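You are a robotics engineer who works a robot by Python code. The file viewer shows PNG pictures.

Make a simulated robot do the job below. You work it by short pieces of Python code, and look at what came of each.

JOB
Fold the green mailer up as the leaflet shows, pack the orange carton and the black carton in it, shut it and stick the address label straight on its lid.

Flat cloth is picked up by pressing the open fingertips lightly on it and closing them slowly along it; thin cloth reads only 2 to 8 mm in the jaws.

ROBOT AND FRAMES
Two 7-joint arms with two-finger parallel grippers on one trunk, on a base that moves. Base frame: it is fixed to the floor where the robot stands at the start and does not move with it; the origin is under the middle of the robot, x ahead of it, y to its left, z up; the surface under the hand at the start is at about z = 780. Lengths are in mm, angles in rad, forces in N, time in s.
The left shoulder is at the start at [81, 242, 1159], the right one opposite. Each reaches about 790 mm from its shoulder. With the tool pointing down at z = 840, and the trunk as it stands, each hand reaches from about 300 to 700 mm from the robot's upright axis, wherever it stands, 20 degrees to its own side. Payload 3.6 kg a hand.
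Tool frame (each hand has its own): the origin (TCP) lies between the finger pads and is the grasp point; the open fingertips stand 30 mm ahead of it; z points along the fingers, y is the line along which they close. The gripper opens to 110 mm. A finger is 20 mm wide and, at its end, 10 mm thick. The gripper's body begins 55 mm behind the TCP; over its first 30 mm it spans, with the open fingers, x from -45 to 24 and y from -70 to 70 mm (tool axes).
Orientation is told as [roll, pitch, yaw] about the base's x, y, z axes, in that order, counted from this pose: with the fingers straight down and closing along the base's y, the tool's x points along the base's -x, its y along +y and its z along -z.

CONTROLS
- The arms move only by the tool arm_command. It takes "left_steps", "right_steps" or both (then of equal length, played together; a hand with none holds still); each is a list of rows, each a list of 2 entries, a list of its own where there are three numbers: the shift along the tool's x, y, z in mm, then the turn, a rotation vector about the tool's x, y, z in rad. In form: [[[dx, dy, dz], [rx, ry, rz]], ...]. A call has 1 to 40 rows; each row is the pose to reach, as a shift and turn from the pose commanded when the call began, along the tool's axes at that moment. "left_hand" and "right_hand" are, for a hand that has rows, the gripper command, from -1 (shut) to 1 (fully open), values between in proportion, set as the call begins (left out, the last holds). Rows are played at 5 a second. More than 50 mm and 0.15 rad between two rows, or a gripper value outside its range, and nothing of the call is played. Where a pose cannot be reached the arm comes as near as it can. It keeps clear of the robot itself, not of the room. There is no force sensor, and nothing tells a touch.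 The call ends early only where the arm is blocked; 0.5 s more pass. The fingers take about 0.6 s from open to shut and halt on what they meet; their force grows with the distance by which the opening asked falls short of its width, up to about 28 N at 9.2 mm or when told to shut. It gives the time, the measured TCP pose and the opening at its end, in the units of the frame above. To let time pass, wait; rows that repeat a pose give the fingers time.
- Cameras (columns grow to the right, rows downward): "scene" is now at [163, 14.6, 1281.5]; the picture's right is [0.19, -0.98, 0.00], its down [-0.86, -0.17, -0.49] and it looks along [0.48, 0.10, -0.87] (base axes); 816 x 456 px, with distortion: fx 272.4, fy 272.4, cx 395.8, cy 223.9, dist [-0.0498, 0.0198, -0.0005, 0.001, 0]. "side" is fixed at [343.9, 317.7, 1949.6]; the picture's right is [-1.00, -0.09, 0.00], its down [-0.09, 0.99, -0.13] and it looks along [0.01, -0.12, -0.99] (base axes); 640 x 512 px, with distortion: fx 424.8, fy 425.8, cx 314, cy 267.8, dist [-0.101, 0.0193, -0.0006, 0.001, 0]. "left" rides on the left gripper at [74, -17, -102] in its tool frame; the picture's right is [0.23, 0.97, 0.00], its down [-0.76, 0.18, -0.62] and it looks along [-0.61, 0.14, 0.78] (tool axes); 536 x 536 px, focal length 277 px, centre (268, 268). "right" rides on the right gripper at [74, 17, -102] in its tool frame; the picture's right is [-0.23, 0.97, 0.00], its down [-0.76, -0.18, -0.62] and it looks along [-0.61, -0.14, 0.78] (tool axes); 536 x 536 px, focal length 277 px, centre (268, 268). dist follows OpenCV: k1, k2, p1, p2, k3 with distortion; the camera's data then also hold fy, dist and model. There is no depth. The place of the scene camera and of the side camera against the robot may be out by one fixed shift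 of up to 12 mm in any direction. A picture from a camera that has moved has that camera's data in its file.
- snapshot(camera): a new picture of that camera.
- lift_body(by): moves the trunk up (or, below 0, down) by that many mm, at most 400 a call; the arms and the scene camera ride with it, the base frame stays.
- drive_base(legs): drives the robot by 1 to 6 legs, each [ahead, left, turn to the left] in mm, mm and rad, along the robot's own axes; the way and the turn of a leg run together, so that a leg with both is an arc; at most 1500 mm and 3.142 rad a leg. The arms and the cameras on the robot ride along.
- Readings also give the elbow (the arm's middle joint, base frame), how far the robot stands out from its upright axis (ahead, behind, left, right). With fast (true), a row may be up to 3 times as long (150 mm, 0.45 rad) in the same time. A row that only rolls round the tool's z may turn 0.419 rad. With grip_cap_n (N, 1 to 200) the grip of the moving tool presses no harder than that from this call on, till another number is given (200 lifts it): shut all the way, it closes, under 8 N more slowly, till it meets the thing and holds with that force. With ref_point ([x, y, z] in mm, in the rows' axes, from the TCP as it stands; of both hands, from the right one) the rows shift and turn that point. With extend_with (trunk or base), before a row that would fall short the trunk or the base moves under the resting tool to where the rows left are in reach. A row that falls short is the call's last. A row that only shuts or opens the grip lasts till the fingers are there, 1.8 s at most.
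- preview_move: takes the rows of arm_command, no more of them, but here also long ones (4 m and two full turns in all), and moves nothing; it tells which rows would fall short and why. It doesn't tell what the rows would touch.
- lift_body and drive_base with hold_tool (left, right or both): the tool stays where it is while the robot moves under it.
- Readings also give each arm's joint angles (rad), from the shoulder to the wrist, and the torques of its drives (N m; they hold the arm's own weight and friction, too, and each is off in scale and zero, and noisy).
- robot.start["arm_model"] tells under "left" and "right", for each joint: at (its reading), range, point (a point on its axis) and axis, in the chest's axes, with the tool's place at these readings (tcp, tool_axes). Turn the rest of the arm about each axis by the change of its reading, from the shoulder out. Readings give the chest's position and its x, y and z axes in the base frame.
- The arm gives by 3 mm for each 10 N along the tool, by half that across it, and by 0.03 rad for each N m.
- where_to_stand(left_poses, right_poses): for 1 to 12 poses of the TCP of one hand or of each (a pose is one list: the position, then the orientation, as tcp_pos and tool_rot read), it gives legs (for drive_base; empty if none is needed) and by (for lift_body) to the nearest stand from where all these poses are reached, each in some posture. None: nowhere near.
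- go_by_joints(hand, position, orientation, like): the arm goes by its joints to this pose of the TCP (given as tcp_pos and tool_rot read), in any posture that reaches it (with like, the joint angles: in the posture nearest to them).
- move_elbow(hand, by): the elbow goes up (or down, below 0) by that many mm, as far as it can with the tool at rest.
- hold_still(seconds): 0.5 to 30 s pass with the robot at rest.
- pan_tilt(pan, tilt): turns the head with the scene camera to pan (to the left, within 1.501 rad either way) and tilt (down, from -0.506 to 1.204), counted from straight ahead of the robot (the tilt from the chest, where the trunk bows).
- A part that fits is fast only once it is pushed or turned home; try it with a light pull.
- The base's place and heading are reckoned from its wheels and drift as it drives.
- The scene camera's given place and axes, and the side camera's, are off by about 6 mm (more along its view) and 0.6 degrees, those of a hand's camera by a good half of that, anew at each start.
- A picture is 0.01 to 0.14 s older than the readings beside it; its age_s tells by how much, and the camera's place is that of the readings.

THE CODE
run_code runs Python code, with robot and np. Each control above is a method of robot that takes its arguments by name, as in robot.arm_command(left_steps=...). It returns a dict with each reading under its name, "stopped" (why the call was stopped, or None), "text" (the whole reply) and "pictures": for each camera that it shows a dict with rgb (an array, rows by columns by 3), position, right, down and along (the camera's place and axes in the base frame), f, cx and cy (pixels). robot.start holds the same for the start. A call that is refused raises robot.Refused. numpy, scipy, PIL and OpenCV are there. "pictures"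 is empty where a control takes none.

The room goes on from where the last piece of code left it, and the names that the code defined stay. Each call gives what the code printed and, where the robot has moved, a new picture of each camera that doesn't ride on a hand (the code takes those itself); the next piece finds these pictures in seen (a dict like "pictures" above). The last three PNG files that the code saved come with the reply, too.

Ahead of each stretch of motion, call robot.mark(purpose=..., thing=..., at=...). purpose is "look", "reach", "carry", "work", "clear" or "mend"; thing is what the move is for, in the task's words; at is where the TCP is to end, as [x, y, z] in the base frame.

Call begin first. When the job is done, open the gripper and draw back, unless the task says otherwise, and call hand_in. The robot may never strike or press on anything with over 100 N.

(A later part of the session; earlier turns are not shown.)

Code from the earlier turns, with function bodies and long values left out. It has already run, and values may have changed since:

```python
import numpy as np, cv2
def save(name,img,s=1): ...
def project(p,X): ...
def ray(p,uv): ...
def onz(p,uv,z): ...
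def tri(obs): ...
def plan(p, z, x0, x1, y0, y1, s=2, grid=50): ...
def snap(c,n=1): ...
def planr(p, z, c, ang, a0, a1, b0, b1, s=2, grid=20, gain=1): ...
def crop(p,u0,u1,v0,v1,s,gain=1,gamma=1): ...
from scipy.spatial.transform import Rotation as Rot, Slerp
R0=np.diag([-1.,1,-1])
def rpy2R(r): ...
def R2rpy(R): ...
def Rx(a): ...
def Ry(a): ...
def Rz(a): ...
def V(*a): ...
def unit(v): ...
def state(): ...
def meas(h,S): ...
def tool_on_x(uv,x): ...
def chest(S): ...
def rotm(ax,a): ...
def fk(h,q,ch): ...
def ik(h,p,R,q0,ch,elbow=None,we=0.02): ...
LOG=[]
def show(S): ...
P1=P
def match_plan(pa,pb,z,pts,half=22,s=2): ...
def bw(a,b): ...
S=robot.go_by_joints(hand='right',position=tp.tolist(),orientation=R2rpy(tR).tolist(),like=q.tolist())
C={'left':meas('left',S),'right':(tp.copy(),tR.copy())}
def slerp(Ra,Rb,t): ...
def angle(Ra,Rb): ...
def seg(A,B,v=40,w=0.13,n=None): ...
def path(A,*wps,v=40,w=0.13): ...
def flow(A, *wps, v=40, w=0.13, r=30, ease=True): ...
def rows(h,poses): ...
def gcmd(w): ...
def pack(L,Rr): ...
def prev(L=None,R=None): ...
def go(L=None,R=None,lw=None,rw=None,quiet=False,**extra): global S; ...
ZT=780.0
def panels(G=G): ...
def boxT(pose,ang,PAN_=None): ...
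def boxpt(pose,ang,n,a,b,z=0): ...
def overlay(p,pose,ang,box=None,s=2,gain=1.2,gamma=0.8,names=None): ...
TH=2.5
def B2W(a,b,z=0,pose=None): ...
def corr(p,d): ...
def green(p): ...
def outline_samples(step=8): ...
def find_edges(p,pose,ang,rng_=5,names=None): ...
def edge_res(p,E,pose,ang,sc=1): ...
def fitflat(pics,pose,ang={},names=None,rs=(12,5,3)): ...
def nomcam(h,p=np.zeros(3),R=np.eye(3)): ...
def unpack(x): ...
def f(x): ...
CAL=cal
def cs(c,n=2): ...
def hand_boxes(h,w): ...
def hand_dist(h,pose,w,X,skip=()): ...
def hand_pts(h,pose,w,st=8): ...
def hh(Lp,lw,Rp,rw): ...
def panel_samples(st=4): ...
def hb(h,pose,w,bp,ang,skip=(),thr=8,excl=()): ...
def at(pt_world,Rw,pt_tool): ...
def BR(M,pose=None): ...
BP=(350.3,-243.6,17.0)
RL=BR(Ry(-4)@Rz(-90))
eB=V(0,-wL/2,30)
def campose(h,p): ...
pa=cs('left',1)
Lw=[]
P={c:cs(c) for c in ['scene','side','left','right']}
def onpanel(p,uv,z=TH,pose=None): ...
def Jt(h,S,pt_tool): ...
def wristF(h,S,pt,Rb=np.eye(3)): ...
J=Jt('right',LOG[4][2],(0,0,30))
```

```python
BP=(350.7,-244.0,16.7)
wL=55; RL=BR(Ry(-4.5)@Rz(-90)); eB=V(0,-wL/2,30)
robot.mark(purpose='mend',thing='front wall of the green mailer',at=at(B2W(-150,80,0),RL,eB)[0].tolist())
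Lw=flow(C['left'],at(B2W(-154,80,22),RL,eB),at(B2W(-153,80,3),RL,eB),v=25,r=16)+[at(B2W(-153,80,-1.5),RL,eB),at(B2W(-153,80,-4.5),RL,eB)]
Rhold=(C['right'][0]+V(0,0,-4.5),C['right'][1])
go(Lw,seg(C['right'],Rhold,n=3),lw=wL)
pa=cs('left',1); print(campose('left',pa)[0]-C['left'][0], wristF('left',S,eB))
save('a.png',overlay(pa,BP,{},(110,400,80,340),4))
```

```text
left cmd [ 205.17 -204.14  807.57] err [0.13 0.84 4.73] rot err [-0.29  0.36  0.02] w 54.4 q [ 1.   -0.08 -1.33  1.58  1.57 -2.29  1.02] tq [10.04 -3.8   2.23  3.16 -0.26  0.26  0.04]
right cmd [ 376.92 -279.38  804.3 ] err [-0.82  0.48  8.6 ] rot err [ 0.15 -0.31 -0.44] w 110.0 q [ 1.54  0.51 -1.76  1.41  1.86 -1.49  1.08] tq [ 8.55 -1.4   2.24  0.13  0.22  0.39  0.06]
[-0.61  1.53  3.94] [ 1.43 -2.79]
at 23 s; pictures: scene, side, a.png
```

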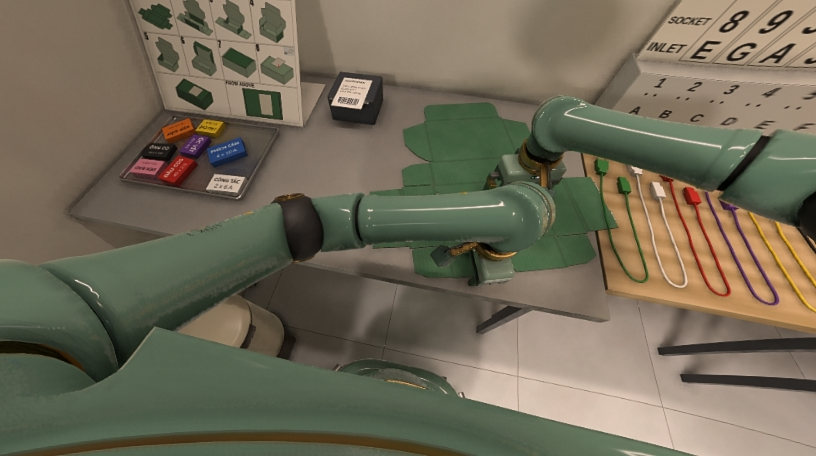

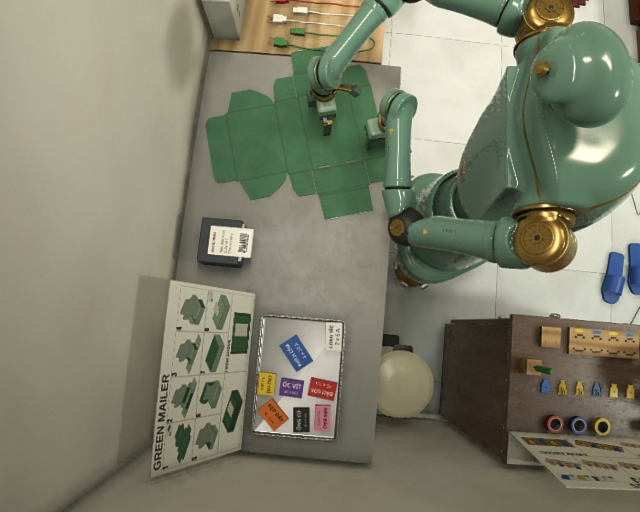

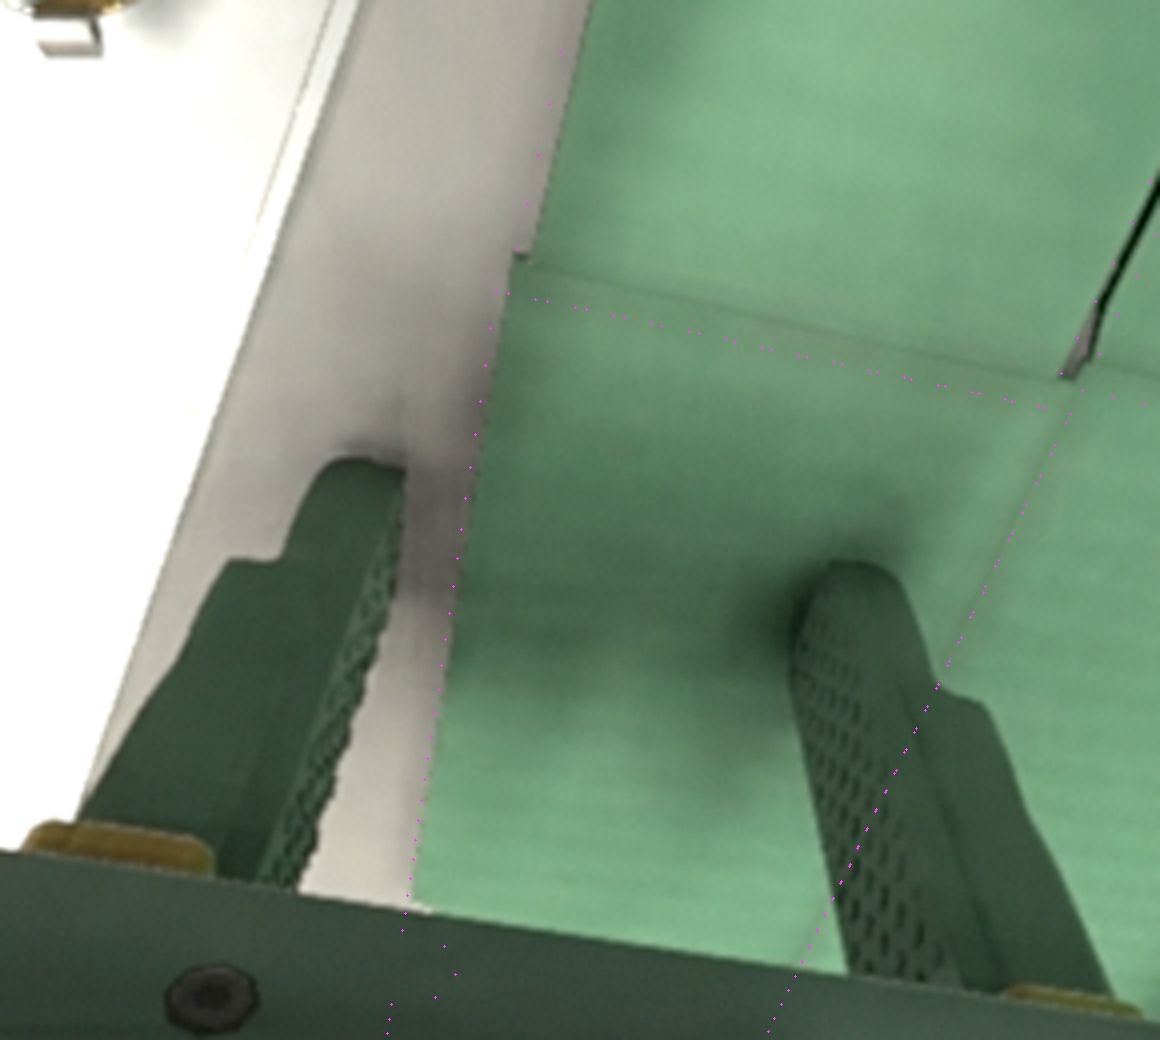

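```python
robot.mark(purpose='work',thing='front wall of the green mailer',at=at(B2W(-135.5,80,10),RL,eB)[0].tolist())
Lw=[at(B2W(a,80,z),RL,eB) for a,z in [(-147,-3),(-142,-2.8),(-138,-2.5),(-137.3,1),(-136.5,5.5),(-135.5,10)]]
go(Lw)
pa=cs('left',1); print(campose('left',pa)[0]-C['left'][0], wristF('left',S,eB))
save('a.png',overlay(pa,BP,{'F':8},(110,400,80,340),4))
save('b.png',crop(cs('scene'),360,640,190,300,5,1.3,0.8))
```

```text
left cmd [ 221.93 -199.11  822.07] err [-0.93 -1.49  0.43] rot err [-0.39  0.1   0.13] w 54.7 q [ 1.03 -0.07 -1.31  1.57  1.59 -2.29  1.  ] tq [13.28 -3.99  3.62  5.79 -0.03 -0.08  0.06]
[-1.41 -0.4  -0.18] [0.09 0.43]
at 24 s; pictures: scene, side, a.png, b.png
```

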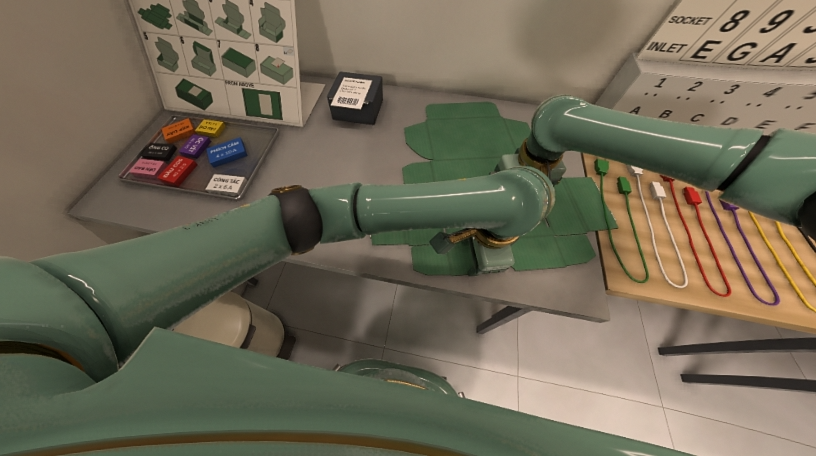

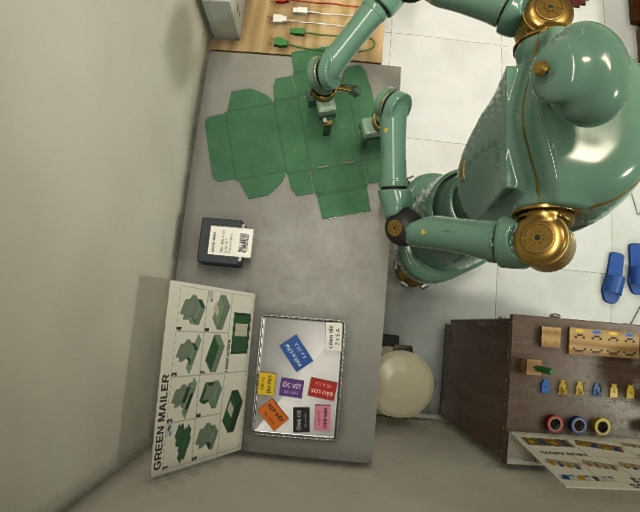

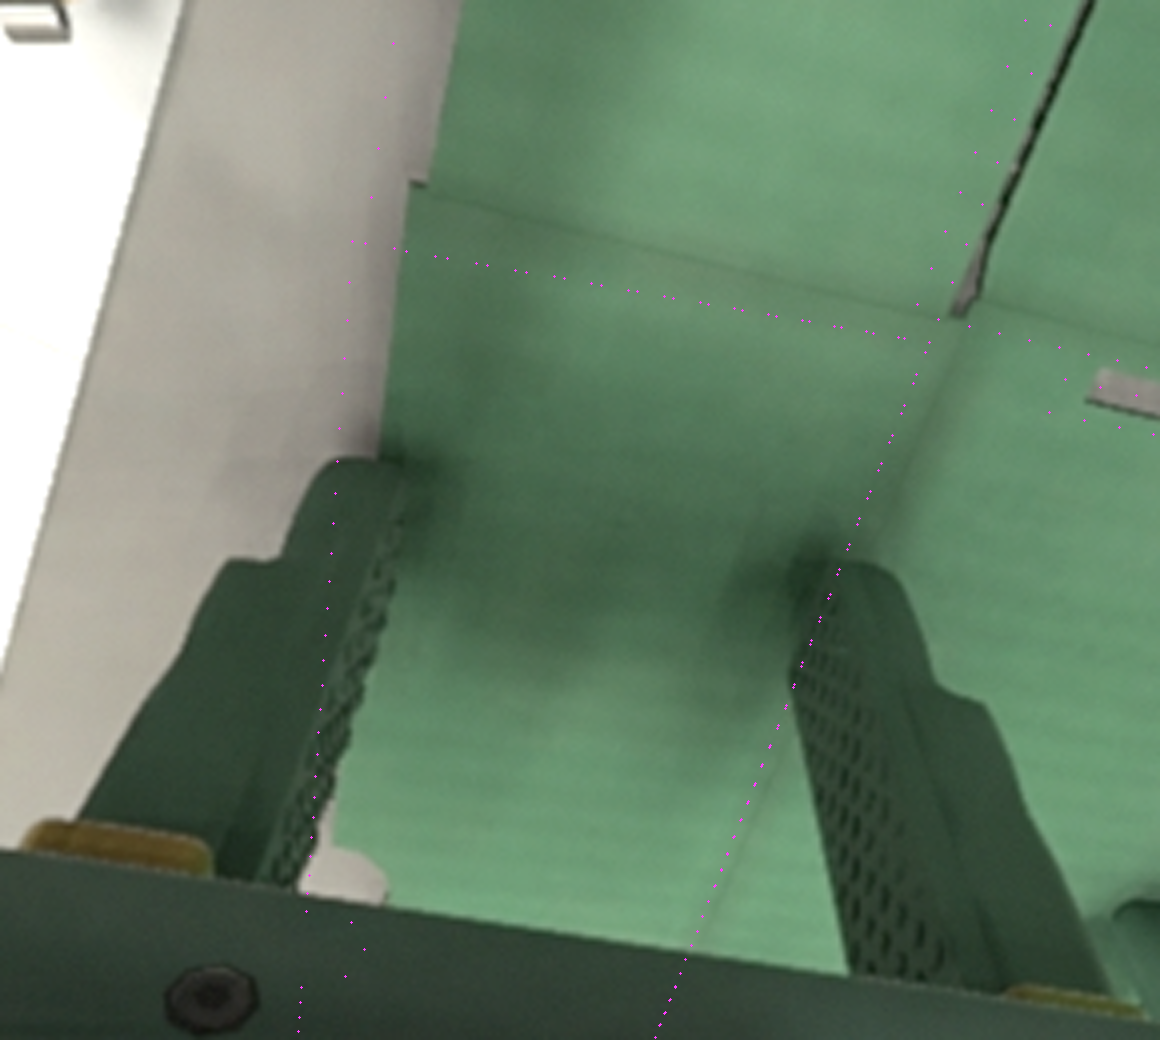

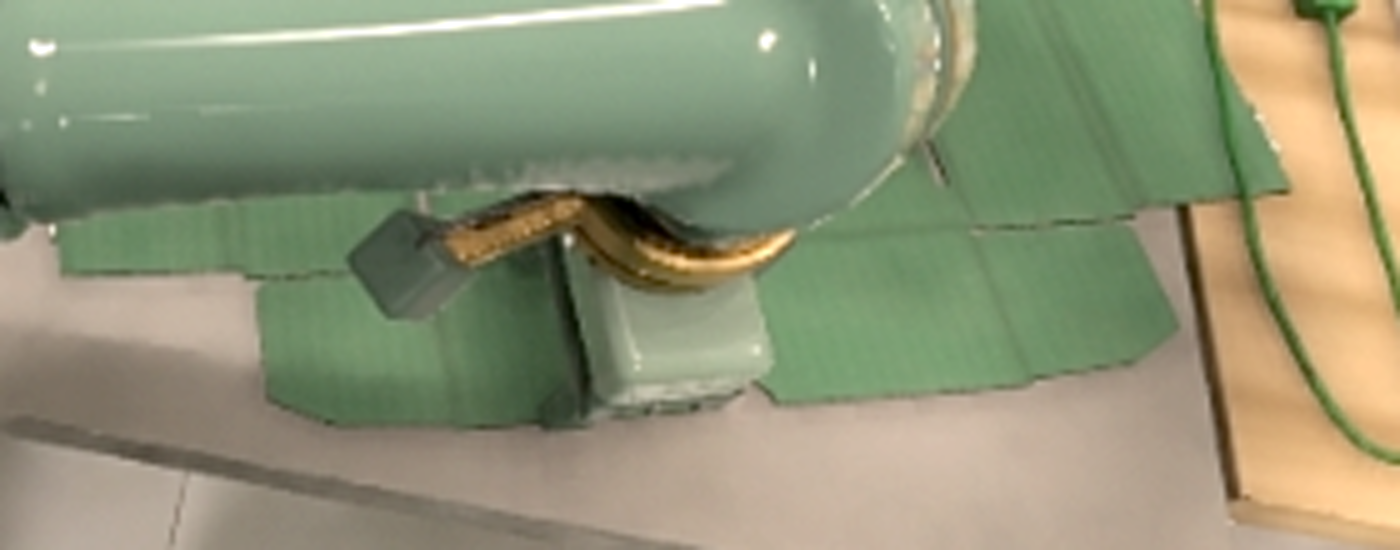

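```python
P={c:cs(c) for c in ['scene','side']}
r=fitflat([P['scene'],P['side']],BP); print(r); BP=tuple(r[0])
BT=(272,-115,0)
eR=V(0,-55,30); tiltR=Rx(4)
def corner(pose,a,b,z): return at(B2W(a,b,z,pose),BR(tiltR,pose),eR)
p0=C['right'][0]
Rw=flow(C['right'],(p0+V(0,0,26),C['right'][1]),corner(BP,93,-193,22),corner(BP,93,-193,5),v=38,r=20)+[corner(BP,93,-193,0.5),corner(BP,93,-193,-1.8)]
RL=BR(Ry(-20)@Rz(-90),BT)
Lpre=at(B2W(-155,70,22,BT),RL,eB)
Lw=flow(C['left'],(C['left'][0]+V(-12,5,18),C['left'][1]),Lpre,v=30,r=20)
prev(Lw,Rw); print(Rw[-1][0],Lpre[0])
robot.mark(purpose='reach',thing='green mailer',at=Rw[-1][0].tolist())
go(Lw,Rw)
pa=cs('right',1); print(campose('right',pa)[0]-C['right'][0])
save('a.png',overlay(pa,BP,{},None,2))
```

```text
(array([ 354.06, -242.76,   15.73]), [145, 145], 0.3366450180888041)
PREVIEW 7 7 left hand would fall short: row 6, 7 (row 6: the arm would meet the robot's body; short by 10.0 mm and 0.017 rad; the last pose is in reach with the trunk moved by 50.0 mm; with extend_with the robot looks for a place from which the rows are in reach)
[ 481.59 -352.53  811.96] [132.58 -45.   839.6 ]
left cmd [132.58 -45.   839.6 ] err [  9.42 -17.8    2.8 ] rot err [-0.61  1.83  2.16] w 54.7 q [ 1.09  0.37 -1.58  2.35  1.57 -2.45  1.23] tq [10.19 -0.52  3.07  4.87 -0.26 -0.15  0.  ]
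right cmd [ 481.59 -352.53  811.96] err [ 0.71 -1.37  3.14] rot err [ 0.07 -0.22 -0.32] w 109.7 q [ 1.49  0.3  -1.59  0.6   2.04 -1.56  0.47] tq [18.39 -0.24  3.74 -0.62 -0.02  0.    0.  ]
[ 0.87 -1.52  3.09]
at 26 s; pictures: scene, side, a.png
```

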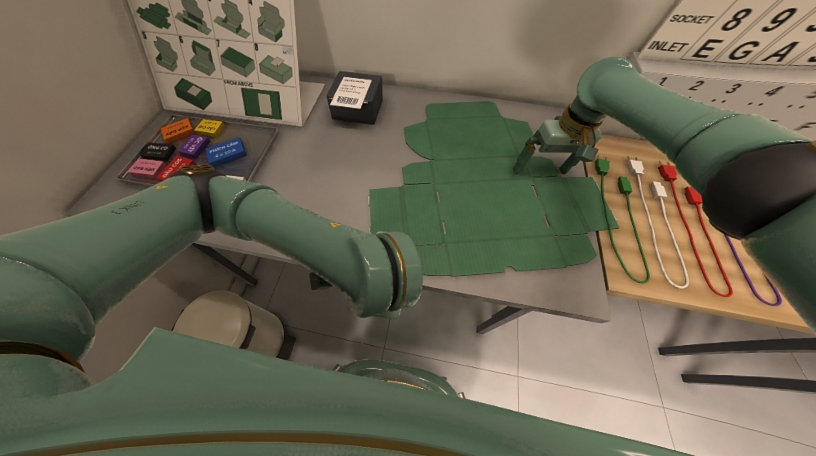

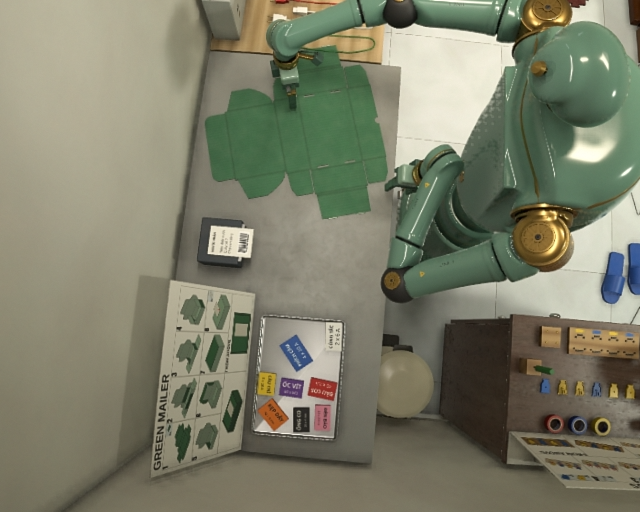

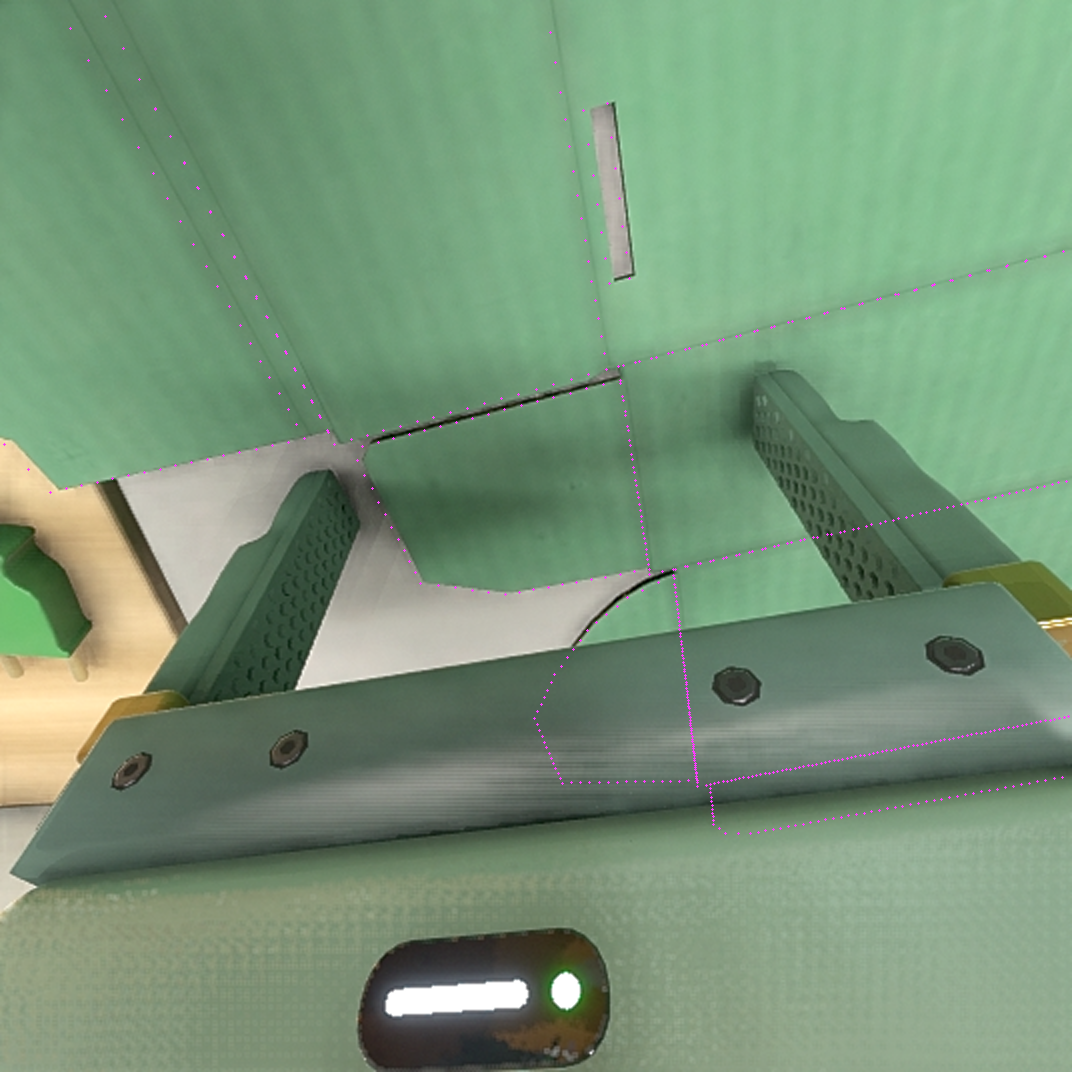

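```python
print(S['text'][-500:])
C['left']=meas('left',S)
_go=go
def go(L=None,R=None,check=True,**kw):
    if check:
        k,_=pack(L,R); r=robot.preview_move(**k)
        if 'every row is in reach' not in r['text']:
            print('PREVIEW',r['text'][:700]); raise RuntimeError('not in reach')
    return _go(L,R,**kw)
robot.mark(purpose='carry',thing='green mailer',at=corner(BT,86.5,-186.5,-1)[0].tolist())
Rw=[corner(BP,90,-190,-1.2),corner(BP,86.5,-186.5,-1)]
ts=np.cumsum([0.6]+[1]*10+[0.5]); ts/=ts[-1]
for t in ts:
    po=np.array(BP)*(1-t)+np.array(BT)*t
    Rw.append(corner(tuple(po),86.5,-186.5,-1))
go(R=Rw)
P={c:cs(c) for c in ['scene','side','right']}
r=fitflat([P['scene'],P['side']],BT,rs=(20,12,5,3)); print(r)
save('a.png',overlay(P['scene'],tuple(r[0]),{},(280,680,80,340),3.2))
save('b.png',overlay(P['right'],tuple(r[0]),{},None,1.6))
```

```text
39, -0.24, 3.74, -0.62, -0.02, 0.0, 0.0]
right_elbow: [209.5, -422.0, 1081.9]
left joints allow a turn about the tool's z of: [4.189, -1.745]
right joints allow a turn about the tool's z of: [2.618, -3.491]
trunk travel left (down, up): [-274.0, 489.0]
robot x, y, heading: [-168.1, -112.4, -0.006]
stands out: [712.0, 323.0, 388.0, 367.0]
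chest position: [-104.6, -114.3, 1160.5]
chest axes: [[0.985, -0.0019, -0.1727], [0.0019, 1.0, 0.0002], [0.1727, -0.0005, 0.985]]
head pan, tilt: [0.195, 1.061]
right cmd [ 358.5  -248.73  812.76] err [ 0.   -2.47  3.24] rot err [ 0.41 -0.23 -0.17] w 109.9 q [ 1.55  0.52 -1.78  1.51  1.85 -1.41  1.42] tq [15.73 -0.3   6.89  0.22  0.12  0.01  0.  ]
(array([ 276.24, -116.54,   -1.33]), [134, 152], 0.38221922228717264)
at 29 s; pictures: scene, side, a.png, b.png
```

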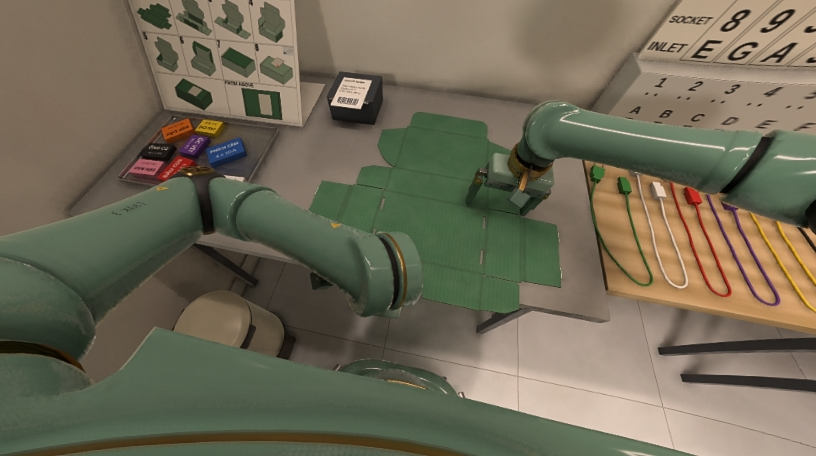

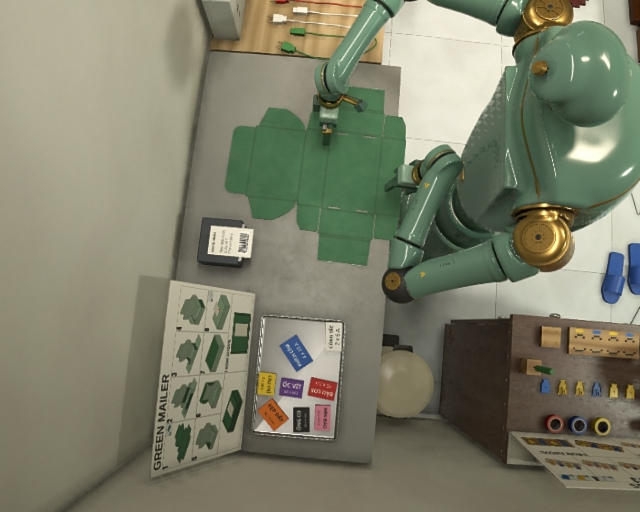

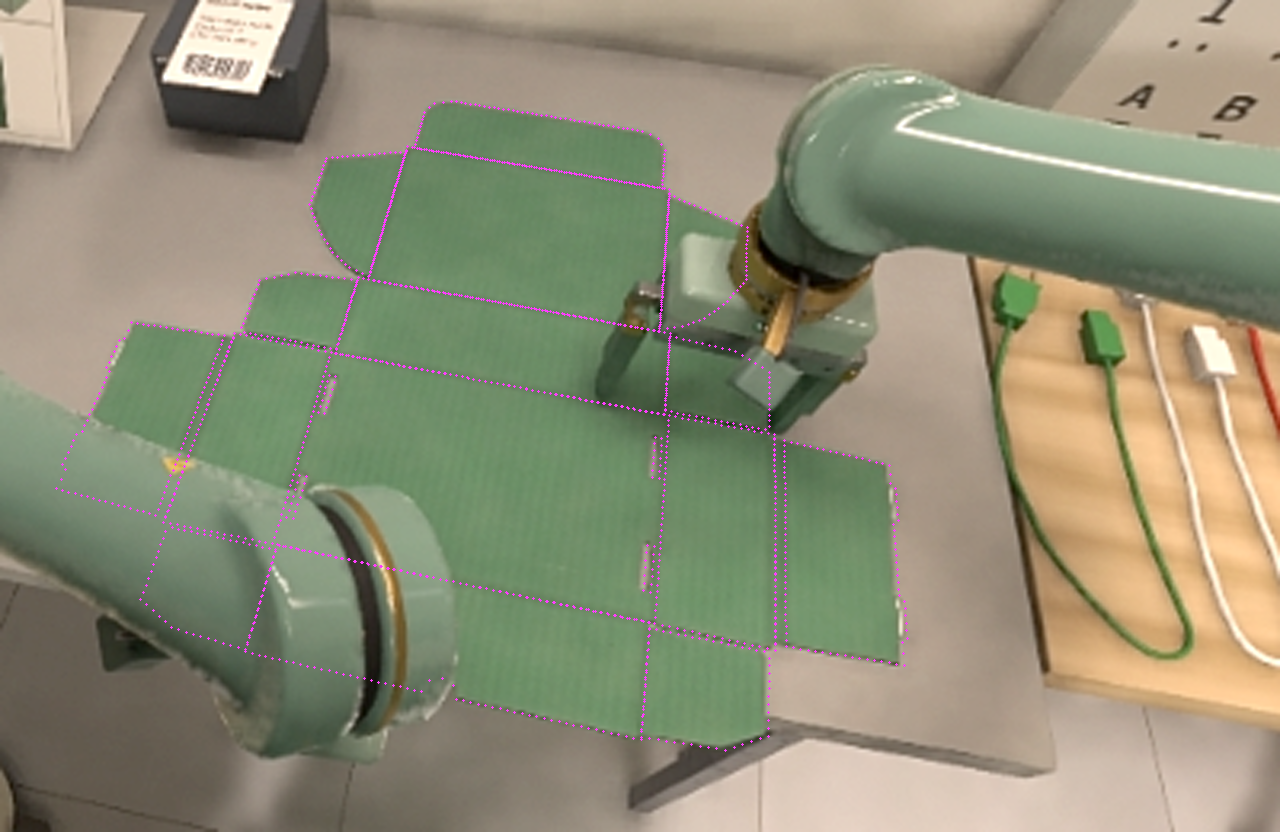

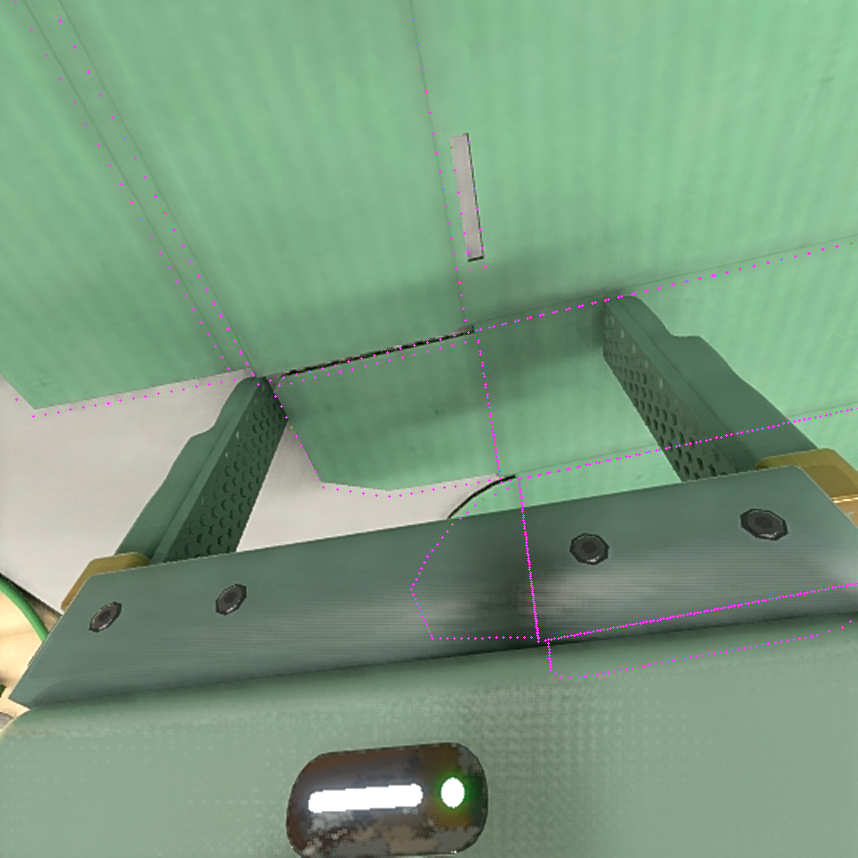

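```python
BP=tuple(r[0])
d0=corr(P1['side'],CAL['side'])
a=planr(d0,792,(400,-520),0,-200,220,-80,90,3.2,gain=1.1); b=planr(P['side'],792,(400,-520),0,-200,220,-80,90,3.2,gain=1.1)
save('a.png',np.hstack([a,b]))
s0=corr(P1['scene'],CAL['scene'])
a=planr(s0,795,(520,-510),0,-70,80,-60,60,6,gain=1.2,grid=10); b=planr(P['scene'],795,(520,-510),0,-70,80,-60,60,6,gain=1.2,grid=10)
save('b.png',np.hstack([a,b]))
```

```text
at 29 s; pictures: a.png, b.png
```

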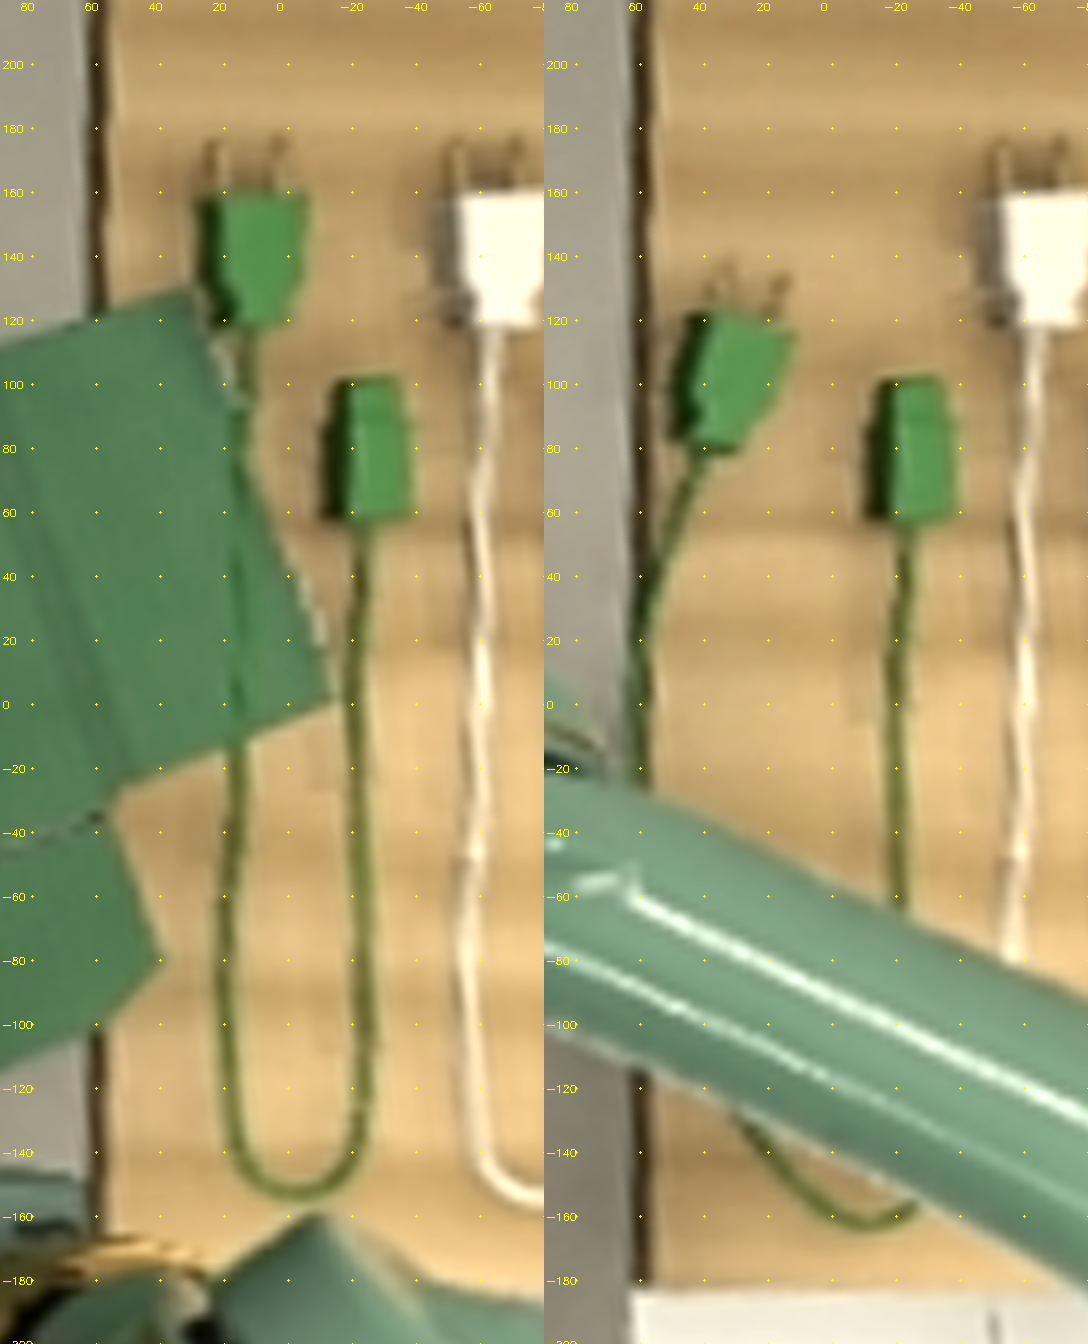

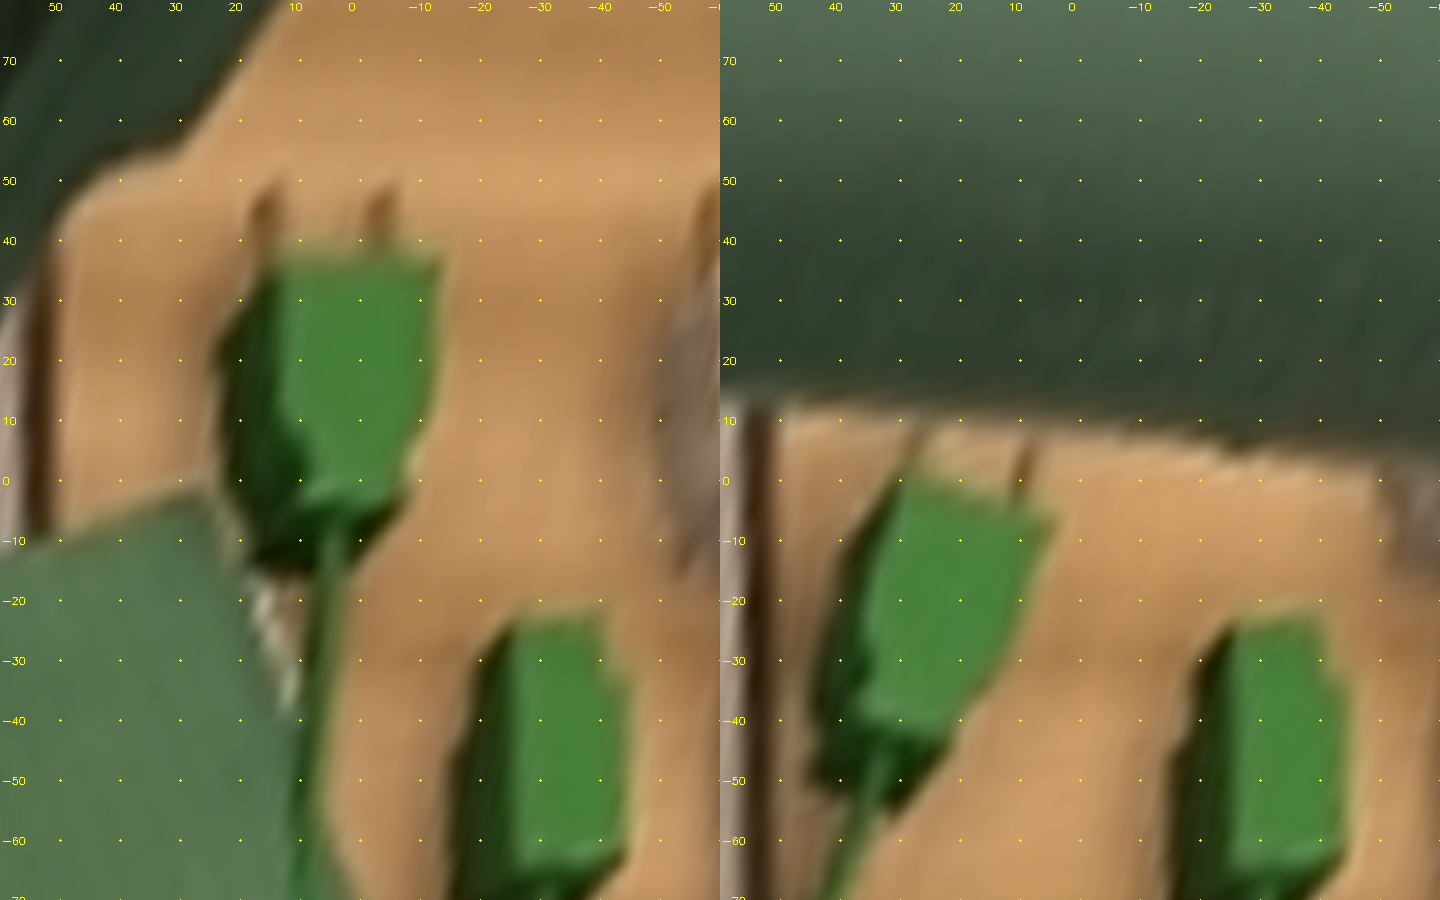

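```python
tipC=V(0,0,30)
Rp1=Rz(-16)@Ry(-30)@R0; Rp2=Rz(-1)@Ry(-30)@R0
g1=at(V(509,-490.5,788),Rp1,tipC); g2=at(V(549.5,-511.5,788),Rp2,tipC)
up=lambda P_,dz:(P_[0]+V(0,0,dz),P_[1])
Rw=flow(C['right'],up(C['right'],35),(g1[0]+V(-12,6,50),Rp1),(g1[0]+V(-6,2,25),Rp1),v=42,r=30)
prev(R=Rw+[g1,up(g2,4),g2])
robot.mark(purpose='mend',thing='green plug of the next bench',at=g1[0].tolist())
go(R=Rw,rw=44)
pa=cs('right',1)
def draw_hand(im,p,h,pose,w,box,s,keys=('tip+','tip-'),col=(255,255,0)):
    for k,b in hand_boxes(h,w).items():
        if keys and k not in keys: continue
        cs_=np.array([[x,y,z] for x in b[0] for y in b[1] for z in b[2]]); uv=(project(p,cs_@pose[1].T+pose[0])-[box[0],box[2]]+0.5)*s-0.5
        for i in range(8):
            for j in range(i):
                if bin(i^j).count('1')==1: cv2.line(im,tuple(np.round(uv[i]).astype(int).tolist()),tuple(np.round(uv[j]).astype(int).tolist()),col,1)
    return im
box=(120,420,100,340); im=crop(pa,*box,4,1.1); draw_hand(im,pa,'right',g1,44,box,4); save('a.png',im)
```

```text
PREVIEW 0 11 every row is in reach
right cmd [ 488.58 -484.37  838.98] err [-2.48 -1.93  2.72] rot err [ 0.06 -0.16  0.07] w 43.6 q [ 1.54  0.81 -1.75  1.29  1.33 -1.03  1.29] tq [15.76  0.32  6.9  -0.95 -0.36  0.08  0.09]
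at 32 s; pictures: scene, side, a.png
```

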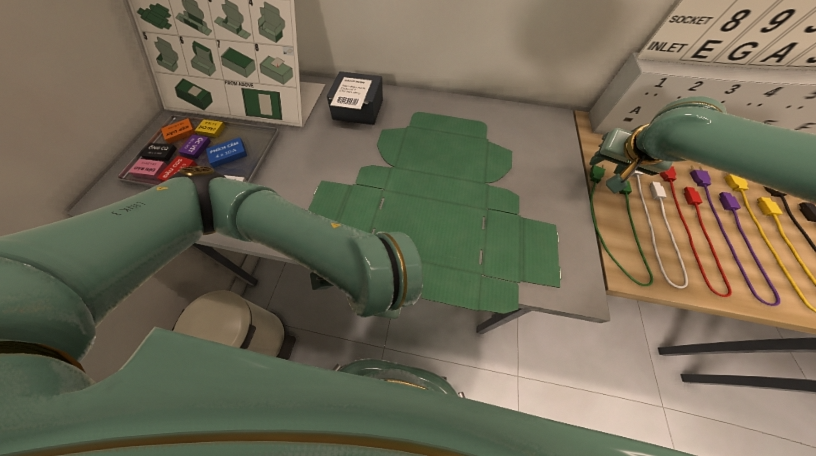

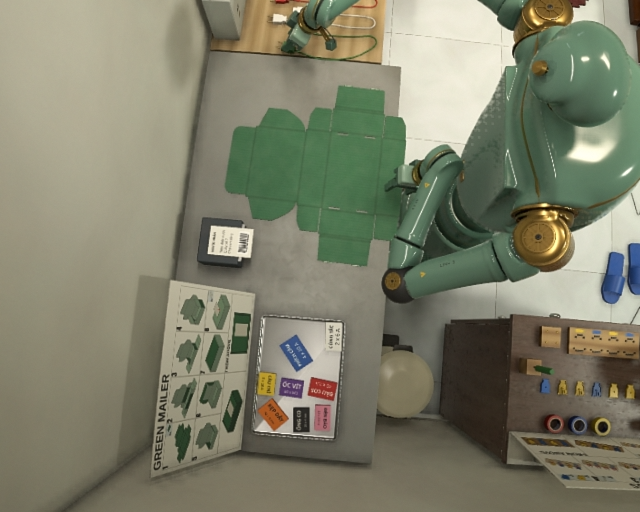

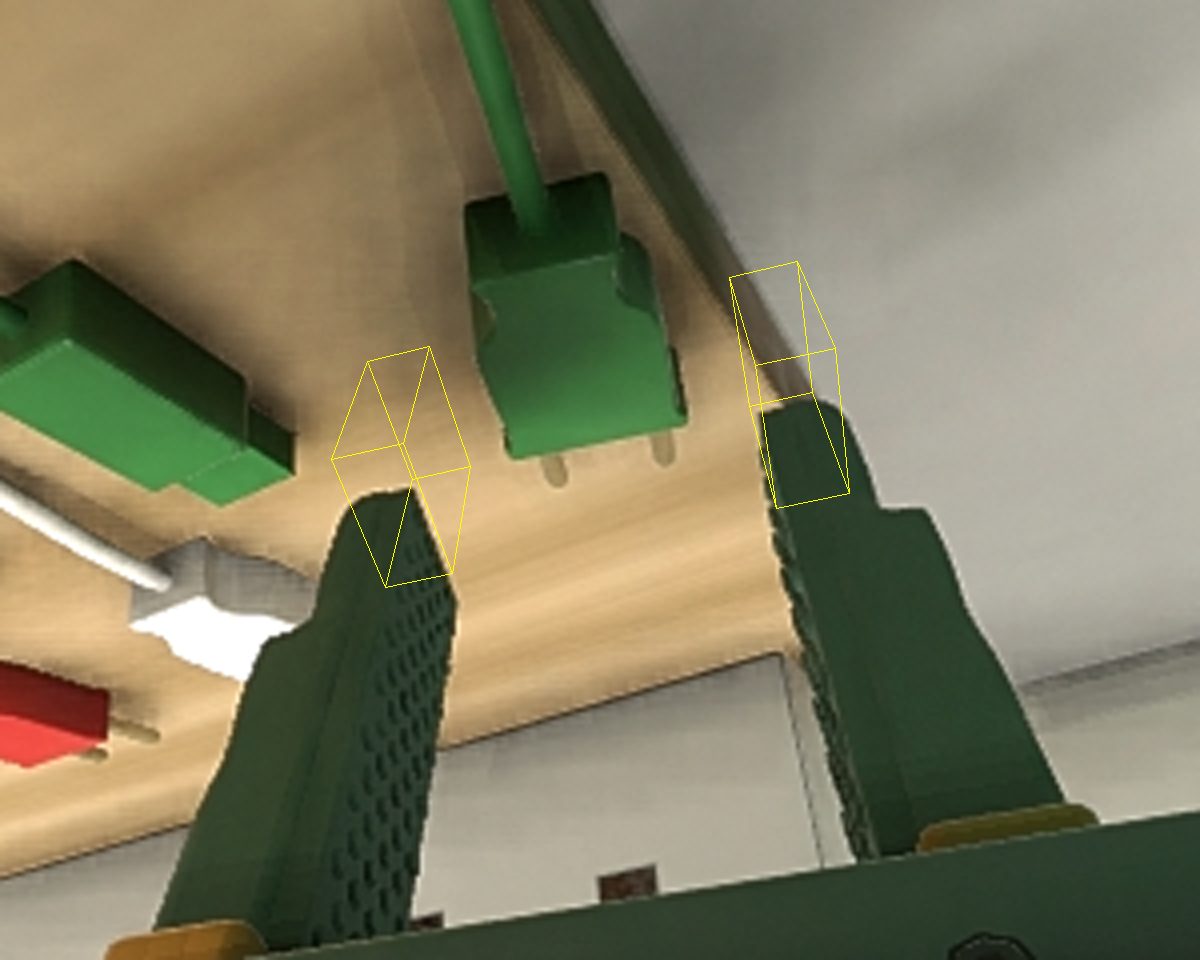

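```python
def sync(h,pic=None):
    p,R=meas(h,S)
    pic=pic or cs(h,1); p2,R2=campose(h,pic)
    new=((p+p2)/2,slerp(R,R2,0.5)); print('sync',h,new[0]-C[h][0],np.degrees(Rot.from_matrix(new[1]@C[h][1].T).as_rotvec())); C[h]=new
    return pic
sync('right',pa)
g1=up(g1,1); g2=up(g2,1)
go(R=seg(C['right'],g1,n=2))
go(R=[g1],rw=0,grip_cap_n=10)
if 20<S['right_width']<32:
    robot.mark(purpose='mend',thing='green plug of the next bench',at=g2[0].tolist())
    go(R=flow(C['right'],up(g1,4),up(g2,4),g2,v=14,r=4))
    go(R=[g2],rw=42)
    pa=cs('right',1); save('a.png',crop(pa,60,460,40,340,3))
```

```text
sync right [-2.27 -1.25  2.82] [ 0.06 -0.13  0.09]
right cmd [ 494.58 -486.37  814.98] err [ 1.02  0.47 -0.58] rot err [ 0.04  0.14 -0.39] w 43.6 q [ 1.49  0.75 -1.75  1.17  1.32 -0.97  1.25] tq [16.47  0.99  6.61 -1.   -0.25  0.11 -0.02]
right cmd [ 494.58 -486.37  814.98] err [ 0.82  0.47 -0.28] rot err [ 0.04  0.14 -0.27] w 27.0 q [ 1.49  0.75 -1.74  1.17  1.32 -0.97  1.25] tq [15.89  0.81  5.77 -0.78 -0.15 -0.05  0.04]
right cmd [ 534.5  -511.24  814.98] err [ 1.9  -0.56  0.52] rot err [-0.05 -0.25 -0.29] w 27.0 q [ 1.43  0.65 -1.61  0.79  1.64 -0.84  0.47] tq [17.45  1.8   5.01 -0.43 -0.13  0.38  0.07]
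right cmd [ 534.5  -511.24  814.98] err [ 2.   -0.16 -1.28] rot err [-0.05 -0.25 -0.29] w 41.9 q [ 1.43  0.64 -1.61  0.79  1.64 -0.83  0.46] tq [17.55  1.56  5.09 -0.44 -0.15  0.34  0.09]
at 37 s; pictures: scene, side, a.png
```

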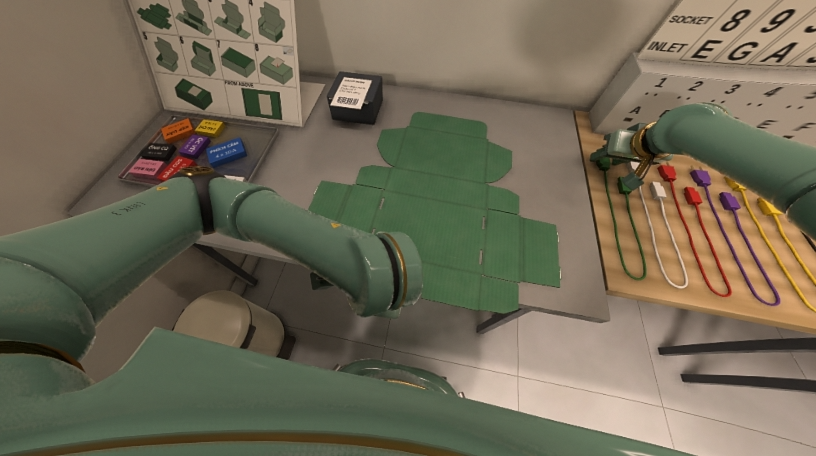

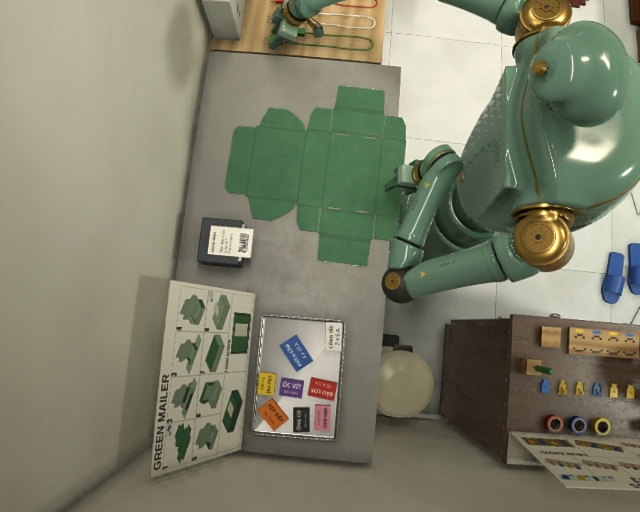

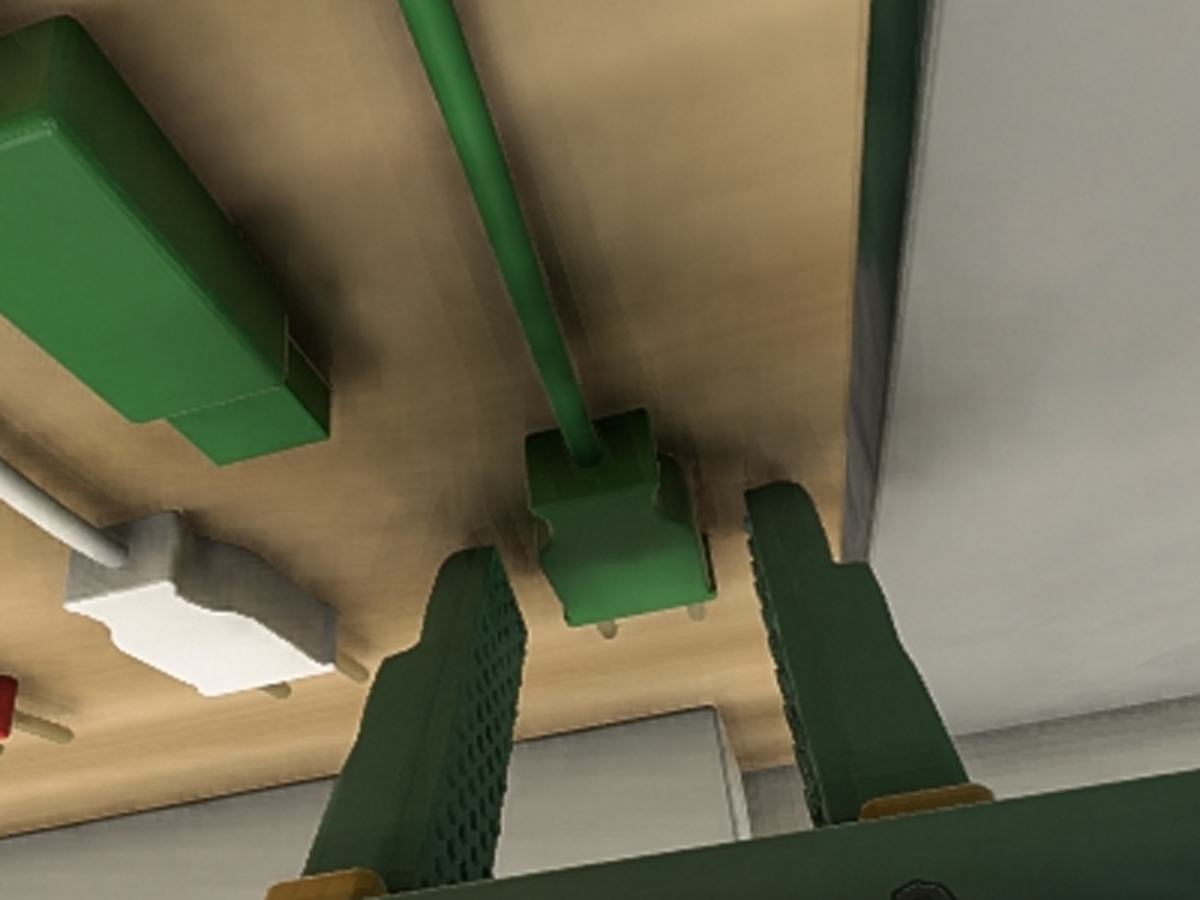

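```python
sync('left')
wL=110; eB=V(0,-55,30)
def hookF(th,alpha,d,over=0,b=85):
    t=np.radians(th); al=np.radians(alpha); r=70.3-over
    a=-75.5-r*np.cos(t)+d*np.sin(al); z=r*np.sin(t)-d*np.cos(al)
    return at(B2W(a,b,z),BR(Ry(-alpha)@Rz(-90)),eB)
Rhold=(B2W(15,-42,24.8),BR(np.eye(3)))
Rw=flow(C['right'],(C['right'][0]+V(-8,0,40),C['right'][1]),up(Rhold,45),up(Rhold,12),v=44,r=36)+[up(Rhold,6),up(Rhold,2),Rhold]
Lw=flow(C['left'],hookF(0,20,-25,-8),hookF(0,20,22,-6),v=20,r=12)
Lw=[C['left']]*3+Lw
for th in [0,30,60]: print(th,hh(hookF(th,20,22),110,Rhold,110))
robot.mark(purpose='reach',thing='front wall of the green mailer',at=Lw[-1][0].tolist())
go(R=Rw[:2],rw=42,grip_cap_n=200)
go(Lw,Rw[2:],lw=110,rw=110)
P={c:cs(c) for c in ['scene','side','left']}
r=fitflat([P['scene'],P['side']],BP); print(r)
save('a.png',overlay(P['left'],BP,{},None,2))
```

```text
sync left [ 0.76  0.21 -1.43] [0.11 0.12 0.06]
0 (46.3, 'cam')
30 (44.0, 'cam')
60 (44.0, 'cam')
right cmd [ 496.62 -466.66  854.33] err [-1.22  0.76 -0.73] rot err [-0.12 -0.32 -0.44] w 41.9 q [ 1.57  0.78 -1.73  1.22  1.55 -1.01  0.87] tq [15.87 -0.07  7.15 -0.84 -0.13  0.11  0.01]
left cmd [175.39 -29.18 806.33] err [-2.39 -0.22  1.47] rot err [ 0.06  0.23 -0.23] w 109.9 q [ 0.95  0.53 -1.5   2.28  1.24 -2.18  0.77] tq [ 9.69  0.7   3.35  5.83 -0.23 -0.17 -0.02]
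right cmd [ 290.27 -158.87  804.8 ] err [1.73 0.47 8.  ] rot err [-0.   -0.06 -0.11] w 109.7 q [ 1.61  0.28 -1.9   1.63  1.82 -1.44  1.83] tq [ 7.77 -0.66  1.78 -1.47 -0.6   0.42 -0.03]
(array([ 276.04, -114.94,   -1.39]), [140, 164], 0.41980165929363944)
at 40 s; pictures: scene, side, a.png
```

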